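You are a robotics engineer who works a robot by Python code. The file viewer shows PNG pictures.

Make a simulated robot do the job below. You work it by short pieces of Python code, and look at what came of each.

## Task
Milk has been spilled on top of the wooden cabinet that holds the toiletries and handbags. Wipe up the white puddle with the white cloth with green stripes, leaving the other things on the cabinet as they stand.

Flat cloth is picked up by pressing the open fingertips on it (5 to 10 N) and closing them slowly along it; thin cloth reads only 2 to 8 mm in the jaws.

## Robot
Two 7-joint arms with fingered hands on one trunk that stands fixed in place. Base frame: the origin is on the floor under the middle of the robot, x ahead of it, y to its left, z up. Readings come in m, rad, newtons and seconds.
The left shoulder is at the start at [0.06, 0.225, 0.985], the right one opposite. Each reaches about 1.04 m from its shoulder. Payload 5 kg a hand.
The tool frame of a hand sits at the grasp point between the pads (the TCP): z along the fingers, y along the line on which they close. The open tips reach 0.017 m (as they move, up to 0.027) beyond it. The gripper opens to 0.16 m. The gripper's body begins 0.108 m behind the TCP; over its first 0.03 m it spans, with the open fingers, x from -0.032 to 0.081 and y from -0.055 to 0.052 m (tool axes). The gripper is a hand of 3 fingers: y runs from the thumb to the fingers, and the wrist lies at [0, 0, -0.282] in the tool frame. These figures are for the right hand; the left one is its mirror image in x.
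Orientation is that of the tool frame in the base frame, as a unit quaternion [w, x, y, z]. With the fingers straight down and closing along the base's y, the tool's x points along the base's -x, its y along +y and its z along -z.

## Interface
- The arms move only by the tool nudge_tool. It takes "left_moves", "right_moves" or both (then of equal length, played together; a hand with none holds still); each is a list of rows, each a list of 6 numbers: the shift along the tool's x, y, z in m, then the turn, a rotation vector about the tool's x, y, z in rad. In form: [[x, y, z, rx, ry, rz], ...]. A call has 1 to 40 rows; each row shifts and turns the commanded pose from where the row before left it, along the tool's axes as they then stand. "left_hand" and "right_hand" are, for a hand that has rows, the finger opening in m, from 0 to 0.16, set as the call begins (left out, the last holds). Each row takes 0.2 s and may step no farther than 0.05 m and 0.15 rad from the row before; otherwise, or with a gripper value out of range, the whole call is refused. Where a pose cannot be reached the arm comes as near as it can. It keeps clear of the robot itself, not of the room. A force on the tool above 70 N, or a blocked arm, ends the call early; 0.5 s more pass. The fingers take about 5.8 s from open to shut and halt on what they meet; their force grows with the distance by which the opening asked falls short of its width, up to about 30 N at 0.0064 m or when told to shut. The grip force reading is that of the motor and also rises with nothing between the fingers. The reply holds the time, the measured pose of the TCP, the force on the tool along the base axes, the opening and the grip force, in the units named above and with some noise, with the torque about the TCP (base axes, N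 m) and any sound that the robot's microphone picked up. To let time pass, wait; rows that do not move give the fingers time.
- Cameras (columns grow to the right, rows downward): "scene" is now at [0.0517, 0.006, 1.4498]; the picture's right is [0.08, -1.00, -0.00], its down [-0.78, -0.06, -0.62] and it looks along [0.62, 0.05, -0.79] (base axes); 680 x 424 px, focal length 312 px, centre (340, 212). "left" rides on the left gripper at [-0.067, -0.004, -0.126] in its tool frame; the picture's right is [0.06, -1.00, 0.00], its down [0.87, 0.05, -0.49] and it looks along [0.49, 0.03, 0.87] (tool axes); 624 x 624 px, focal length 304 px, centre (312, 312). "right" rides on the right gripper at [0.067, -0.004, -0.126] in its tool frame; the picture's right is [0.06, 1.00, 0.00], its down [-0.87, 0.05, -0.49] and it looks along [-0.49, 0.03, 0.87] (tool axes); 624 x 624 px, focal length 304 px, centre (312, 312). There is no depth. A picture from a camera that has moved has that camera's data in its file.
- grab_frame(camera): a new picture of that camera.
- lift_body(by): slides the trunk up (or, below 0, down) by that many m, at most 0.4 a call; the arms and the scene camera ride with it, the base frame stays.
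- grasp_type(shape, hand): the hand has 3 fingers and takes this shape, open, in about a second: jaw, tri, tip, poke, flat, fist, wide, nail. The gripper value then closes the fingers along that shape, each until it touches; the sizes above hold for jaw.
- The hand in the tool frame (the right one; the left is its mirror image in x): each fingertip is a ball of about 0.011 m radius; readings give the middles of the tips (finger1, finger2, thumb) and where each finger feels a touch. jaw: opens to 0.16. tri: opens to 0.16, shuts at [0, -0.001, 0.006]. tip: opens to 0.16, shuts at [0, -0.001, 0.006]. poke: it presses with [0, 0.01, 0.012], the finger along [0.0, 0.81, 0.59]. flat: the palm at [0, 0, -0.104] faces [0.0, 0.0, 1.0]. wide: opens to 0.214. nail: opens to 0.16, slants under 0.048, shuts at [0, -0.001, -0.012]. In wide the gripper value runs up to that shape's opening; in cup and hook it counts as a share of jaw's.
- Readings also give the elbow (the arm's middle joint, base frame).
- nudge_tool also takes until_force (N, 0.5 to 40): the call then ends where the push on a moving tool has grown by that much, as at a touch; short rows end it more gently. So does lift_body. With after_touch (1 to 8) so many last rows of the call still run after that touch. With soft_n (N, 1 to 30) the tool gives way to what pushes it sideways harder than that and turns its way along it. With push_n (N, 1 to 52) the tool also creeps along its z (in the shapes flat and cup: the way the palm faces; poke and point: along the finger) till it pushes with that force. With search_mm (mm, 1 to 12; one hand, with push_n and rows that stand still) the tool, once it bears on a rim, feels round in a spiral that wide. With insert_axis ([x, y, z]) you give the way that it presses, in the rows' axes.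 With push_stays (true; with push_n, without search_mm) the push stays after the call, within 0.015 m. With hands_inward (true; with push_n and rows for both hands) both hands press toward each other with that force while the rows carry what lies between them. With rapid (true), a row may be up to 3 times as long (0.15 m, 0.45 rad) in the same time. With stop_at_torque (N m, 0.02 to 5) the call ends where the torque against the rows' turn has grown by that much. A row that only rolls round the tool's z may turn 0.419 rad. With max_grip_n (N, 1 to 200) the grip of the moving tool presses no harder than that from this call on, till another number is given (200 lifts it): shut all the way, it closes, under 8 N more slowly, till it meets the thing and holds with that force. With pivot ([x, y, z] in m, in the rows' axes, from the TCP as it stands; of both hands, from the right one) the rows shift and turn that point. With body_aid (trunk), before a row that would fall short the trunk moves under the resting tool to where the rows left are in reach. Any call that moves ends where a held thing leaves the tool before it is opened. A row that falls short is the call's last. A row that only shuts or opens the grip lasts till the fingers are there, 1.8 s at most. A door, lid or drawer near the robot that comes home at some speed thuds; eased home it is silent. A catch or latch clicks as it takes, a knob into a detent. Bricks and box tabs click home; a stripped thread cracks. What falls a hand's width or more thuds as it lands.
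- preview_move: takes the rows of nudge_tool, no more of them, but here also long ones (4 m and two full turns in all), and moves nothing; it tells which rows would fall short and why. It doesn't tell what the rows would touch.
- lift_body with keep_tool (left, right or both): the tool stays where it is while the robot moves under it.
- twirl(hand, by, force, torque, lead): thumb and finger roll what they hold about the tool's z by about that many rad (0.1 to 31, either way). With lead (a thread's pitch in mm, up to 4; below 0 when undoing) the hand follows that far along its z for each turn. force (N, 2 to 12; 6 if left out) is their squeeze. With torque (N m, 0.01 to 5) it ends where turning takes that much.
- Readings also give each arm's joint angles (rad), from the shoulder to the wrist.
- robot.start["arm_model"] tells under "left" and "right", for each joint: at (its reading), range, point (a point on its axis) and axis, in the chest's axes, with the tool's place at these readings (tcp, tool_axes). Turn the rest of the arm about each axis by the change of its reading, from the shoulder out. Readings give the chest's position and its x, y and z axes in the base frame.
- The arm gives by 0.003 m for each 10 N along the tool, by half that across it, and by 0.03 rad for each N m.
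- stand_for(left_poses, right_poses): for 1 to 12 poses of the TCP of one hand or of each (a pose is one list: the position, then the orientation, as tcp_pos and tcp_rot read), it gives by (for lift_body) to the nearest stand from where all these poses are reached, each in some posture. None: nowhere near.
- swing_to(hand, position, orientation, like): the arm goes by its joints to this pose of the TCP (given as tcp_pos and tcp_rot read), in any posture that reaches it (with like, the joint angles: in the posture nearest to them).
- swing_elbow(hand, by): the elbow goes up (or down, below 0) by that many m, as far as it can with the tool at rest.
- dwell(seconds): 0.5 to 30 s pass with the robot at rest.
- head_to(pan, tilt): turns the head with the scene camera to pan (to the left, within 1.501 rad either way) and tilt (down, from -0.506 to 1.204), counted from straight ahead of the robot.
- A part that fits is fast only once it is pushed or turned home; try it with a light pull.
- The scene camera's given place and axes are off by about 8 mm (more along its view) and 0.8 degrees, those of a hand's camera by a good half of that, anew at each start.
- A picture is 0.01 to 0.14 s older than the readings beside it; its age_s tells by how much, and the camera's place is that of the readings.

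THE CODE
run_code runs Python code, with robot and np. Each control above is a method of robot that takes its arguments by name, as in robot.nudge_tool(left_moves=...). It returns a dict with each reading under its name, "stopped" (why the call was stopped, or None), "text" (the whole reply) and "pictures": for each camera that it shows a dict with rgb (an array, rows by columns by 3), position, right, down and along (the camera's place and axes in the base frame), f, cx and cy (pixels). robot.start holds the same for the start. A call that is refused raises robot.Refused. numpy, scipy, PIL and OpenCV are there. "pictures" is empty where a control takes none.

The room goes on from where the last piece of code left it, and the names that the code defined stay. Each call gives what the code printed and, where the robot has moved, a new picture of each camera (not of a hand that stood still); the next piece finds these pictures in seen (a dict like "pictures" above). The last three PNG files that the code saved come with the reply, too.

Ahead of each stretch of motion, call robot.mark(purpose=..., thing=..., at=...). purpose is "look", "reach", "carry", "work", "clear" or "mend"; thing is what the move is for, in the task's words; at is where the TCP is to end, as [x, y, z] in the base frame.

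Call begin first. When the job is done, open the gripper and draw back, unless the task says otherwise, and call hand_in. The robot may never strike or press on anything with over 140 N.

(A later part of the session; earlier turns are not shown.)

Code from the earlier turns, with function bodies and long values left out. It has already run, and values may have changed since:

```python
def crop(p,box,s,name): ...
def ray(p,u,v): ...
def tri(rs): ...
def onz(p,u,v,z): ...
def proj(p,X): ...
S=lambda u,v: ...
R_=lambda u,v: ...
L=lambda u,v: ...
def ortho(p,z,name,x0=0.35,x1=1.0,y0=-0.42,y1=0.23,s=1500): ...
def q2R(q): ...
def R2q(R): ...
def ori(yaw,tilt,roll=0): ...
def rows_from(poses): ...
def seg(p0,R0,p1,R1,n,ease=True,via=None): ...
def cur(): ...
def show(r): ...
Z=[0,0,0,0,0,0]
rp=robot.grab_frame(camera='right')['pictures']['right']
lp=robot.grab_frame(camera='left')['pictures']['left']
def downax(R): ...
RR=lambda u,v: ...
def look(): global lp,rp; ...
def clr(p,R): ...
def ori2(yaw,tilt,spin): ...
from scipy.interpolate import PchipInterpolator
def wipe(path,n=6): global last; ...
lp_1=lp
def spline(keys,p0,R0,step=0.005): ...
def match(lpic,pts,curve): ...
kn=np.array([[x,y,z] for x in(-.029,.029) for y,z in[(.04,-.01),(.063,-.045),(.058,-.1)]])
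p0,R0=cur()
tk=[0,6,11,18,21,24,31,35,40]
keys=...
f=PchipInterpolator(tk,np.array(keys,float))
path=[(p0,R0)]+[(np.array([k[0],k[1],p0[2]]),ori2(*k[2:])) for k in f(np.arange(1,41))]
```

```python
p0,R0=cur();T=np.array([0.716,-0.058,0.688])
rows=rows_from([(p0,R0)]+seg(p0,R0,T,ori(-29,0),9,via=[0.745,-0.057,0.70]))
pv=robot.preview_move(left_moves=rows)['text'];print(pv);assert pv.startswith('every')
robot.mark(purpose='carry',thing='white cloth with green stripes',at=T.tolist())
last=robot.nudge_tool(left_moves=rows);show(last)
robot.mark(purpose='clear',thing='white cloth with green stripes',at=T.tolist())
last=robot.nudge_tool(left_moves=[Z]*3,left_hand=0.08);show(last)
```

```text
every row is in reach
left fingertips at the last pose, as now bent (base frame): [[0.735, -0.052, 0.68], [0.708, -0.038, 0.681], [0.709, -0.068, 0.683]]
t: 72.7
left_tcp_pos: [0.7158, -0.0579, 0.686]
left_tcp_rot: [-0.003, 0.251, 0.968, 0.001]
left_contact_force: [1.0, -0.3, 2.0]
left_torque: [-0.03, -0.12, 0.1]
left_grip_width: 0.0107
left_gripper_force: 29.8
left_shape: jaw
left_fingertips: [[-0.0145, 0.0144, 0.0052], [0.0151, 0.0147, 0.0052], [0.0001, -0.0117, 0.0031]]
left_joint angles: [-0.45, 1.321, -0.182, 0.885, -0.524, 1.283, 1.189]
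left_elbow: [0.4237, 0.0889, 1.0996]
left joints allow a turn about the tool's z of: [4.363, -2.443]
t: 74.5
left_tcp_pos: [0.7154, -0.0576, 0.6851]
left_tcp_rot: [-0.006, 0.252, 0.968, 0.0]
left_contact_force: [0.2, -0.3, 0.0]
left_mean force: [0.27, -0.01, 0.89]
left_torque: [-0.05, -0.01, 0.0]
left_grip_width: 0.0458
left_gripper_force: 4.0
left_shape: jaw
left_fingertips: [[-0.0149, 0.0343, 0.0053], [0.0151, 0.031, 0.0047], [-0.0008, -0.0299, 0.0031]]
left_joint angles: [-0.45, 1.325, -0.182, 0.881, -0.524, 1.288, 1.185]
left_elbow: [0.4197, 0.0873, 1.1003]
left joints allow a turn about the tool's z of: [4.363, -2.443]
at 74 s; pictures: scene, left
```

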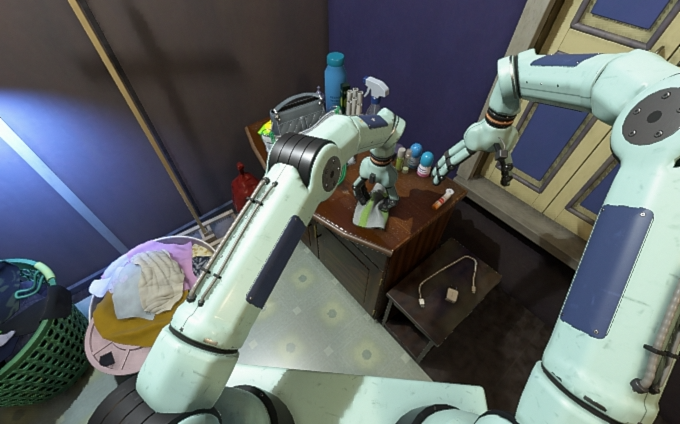

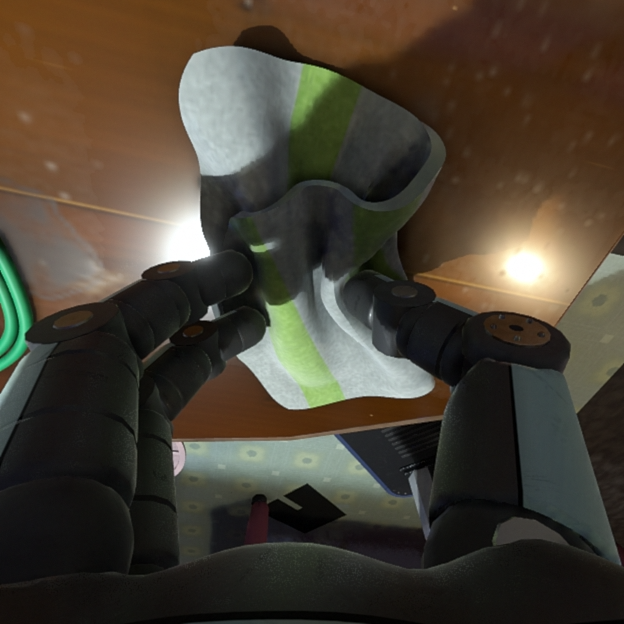

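```python
p0,R0=cur();T=np.array([0.65,0.0,0.88])
rows=rows_from([(p0,R0)]+seg(p0,R0,T,ori(-22,12),12,via=[0.715,-0.058,0.83]))
pv=robot.preview_move(left_moves=rows)['text'];print(pv);assert pv.startswith('every')
robot.mark(purpose='clear',thing='white cloth with green stripes',at=T.tolist())
last=robot.nudge_tool(left_moves=rows,left_hand=0.10);show(last)
sp=robot.grab_frame(camera='scene')['pictures']['scene'];crop(sp,(290,110,480,270),6,'a.png')
rp=robot.grab_frame(camera='right')['pictures']['right'];crop(rp,(230,50,624,520),3,'b.png')
lp=robot.grab_frame(camera='left')['pictures']['left'];crop(lp,(150,0,500,280),3,'c.png')
```

```text
every row is in reach
left fingertips at the last pose, as now bent (base frame): [[0.677, 0.025, 0.878], [0.648, 0.033, 0.872], [0.639, -0.029, 0.877]]
t: 77.5
left_tcp_pos: [0.6501, -0.0019, 0.8795]
left_tcp_rot: [0.1, 0.187, 0.977, -0.018]
left_contact_force: [-0.7, 0.5, 0.5]
left_torque: [-0.04, -0.01, -0.03]
left_grip_width: 0.099
left_gripper_force: 0.0
left_shape: jaw
left_fingertips: [[-0.0151, 0.0617, 0.0068], [0.0153, 0.0601, 0.0071], [0.0002, -0.0618, 0.0051]]
left_joint angles: [-0.59, 0.721, -0.23, 1.534, -0.501, 0.99, 1.466]
left_elbow: [0.3112, 0.1729, 1.298]
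left joints allow a turn about the tool's z of: [4.712, -3.491]
at 78 s; pictures: scene, left, a.png, b.png, c.png
```

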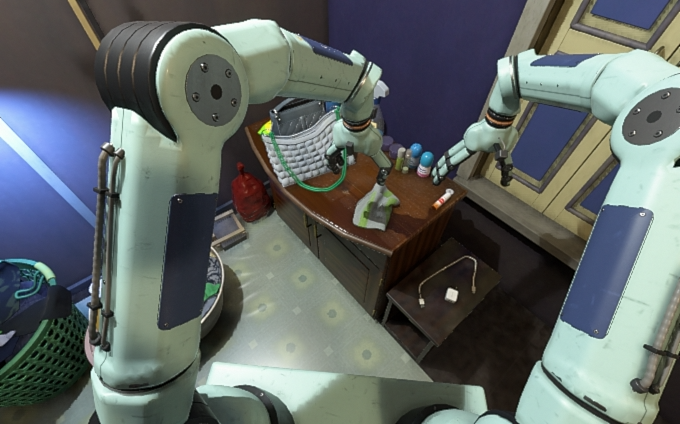

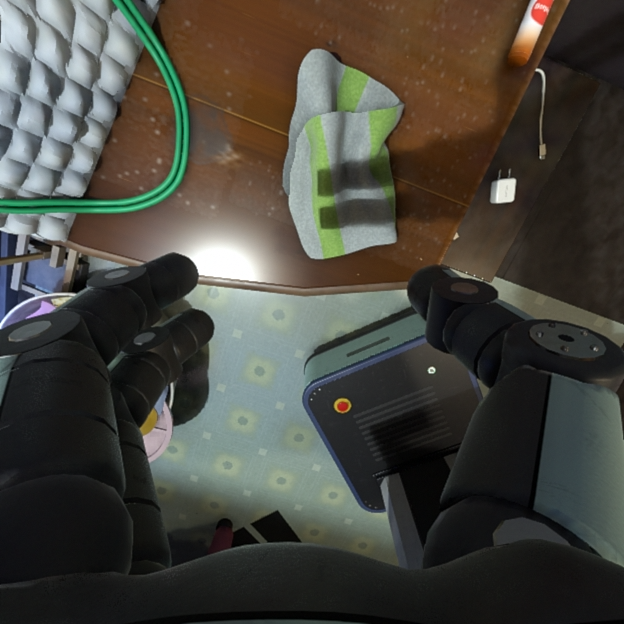

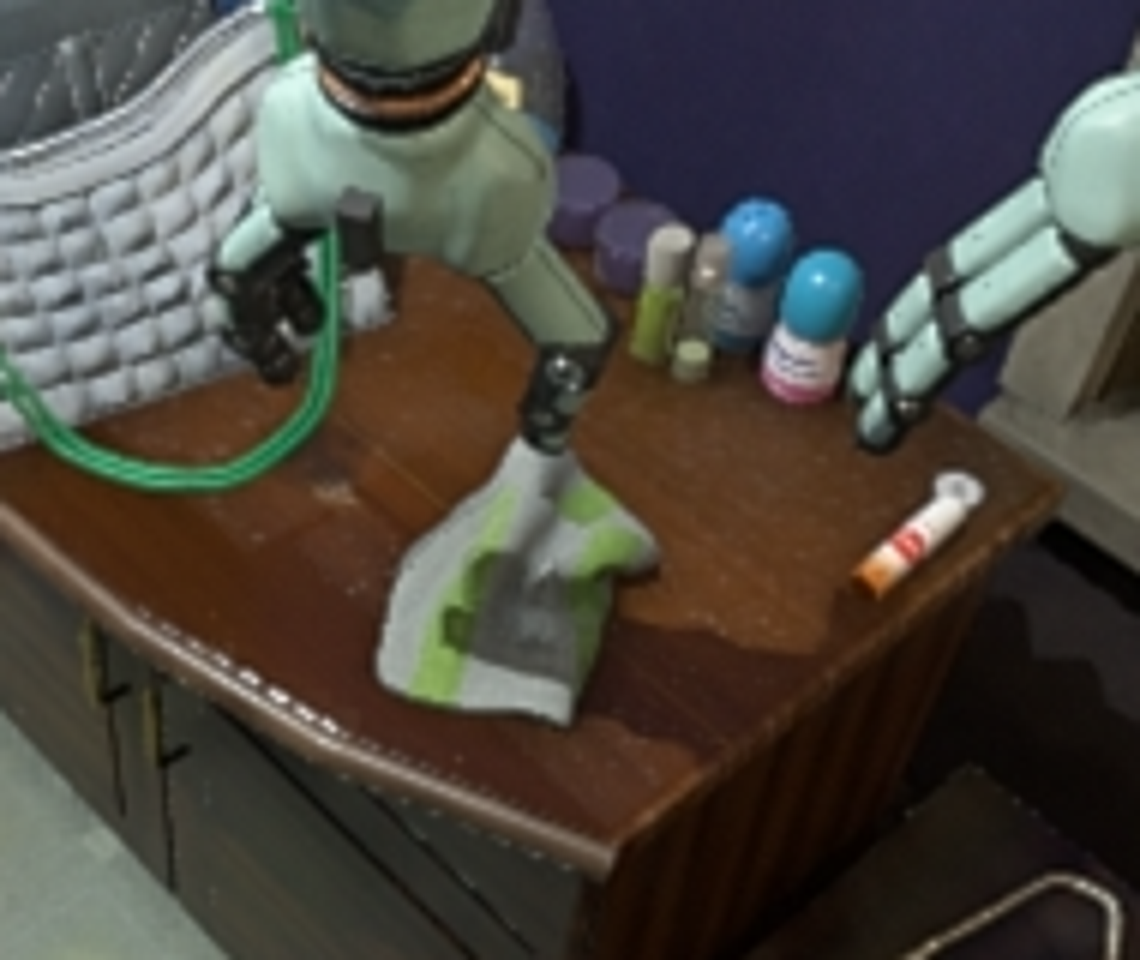

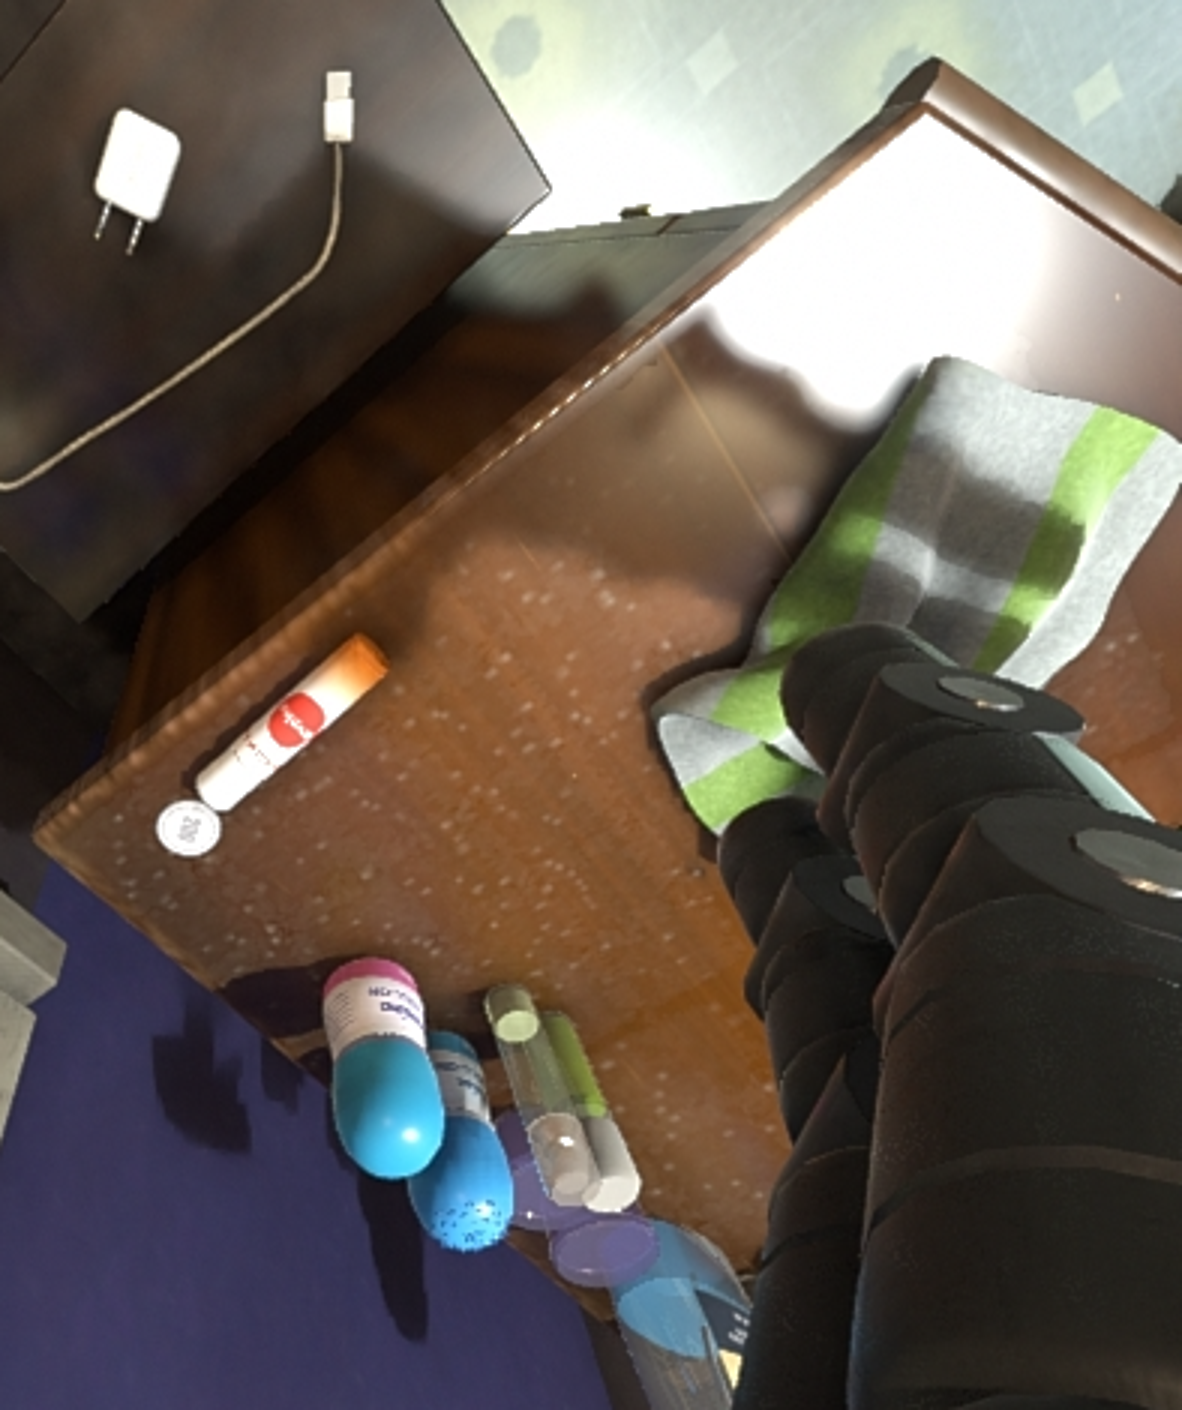

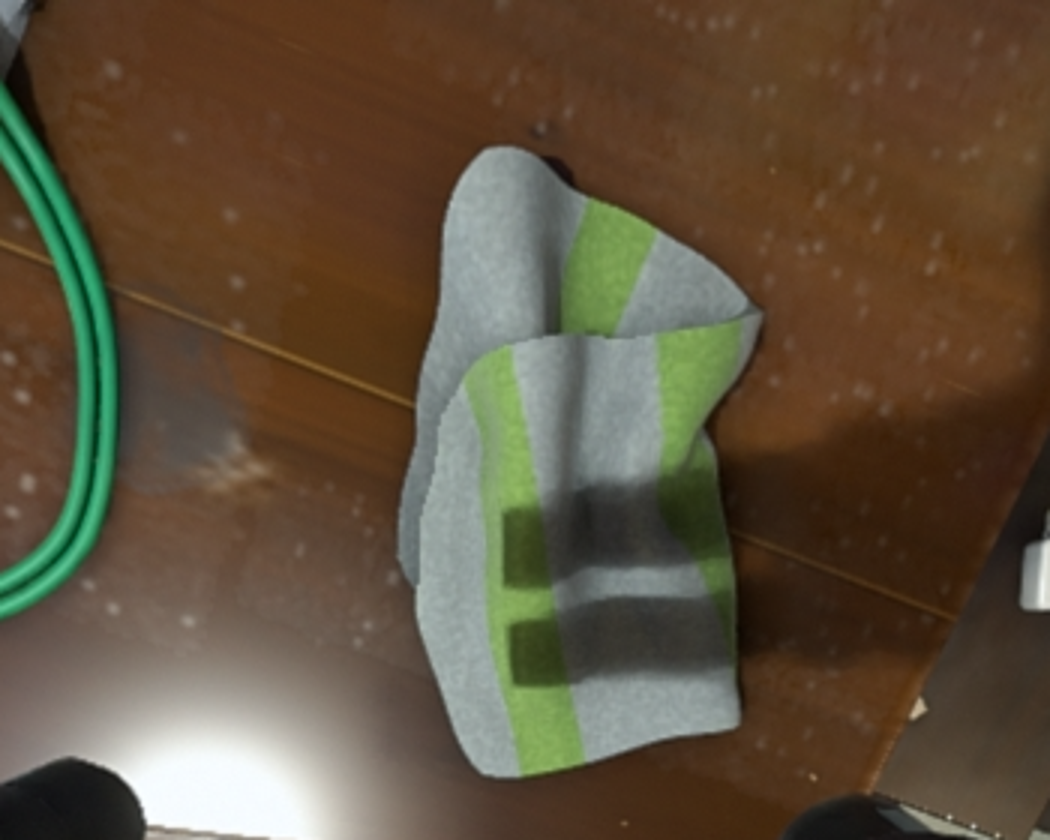

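Request:
hand_in()

```text
Handed in.
```

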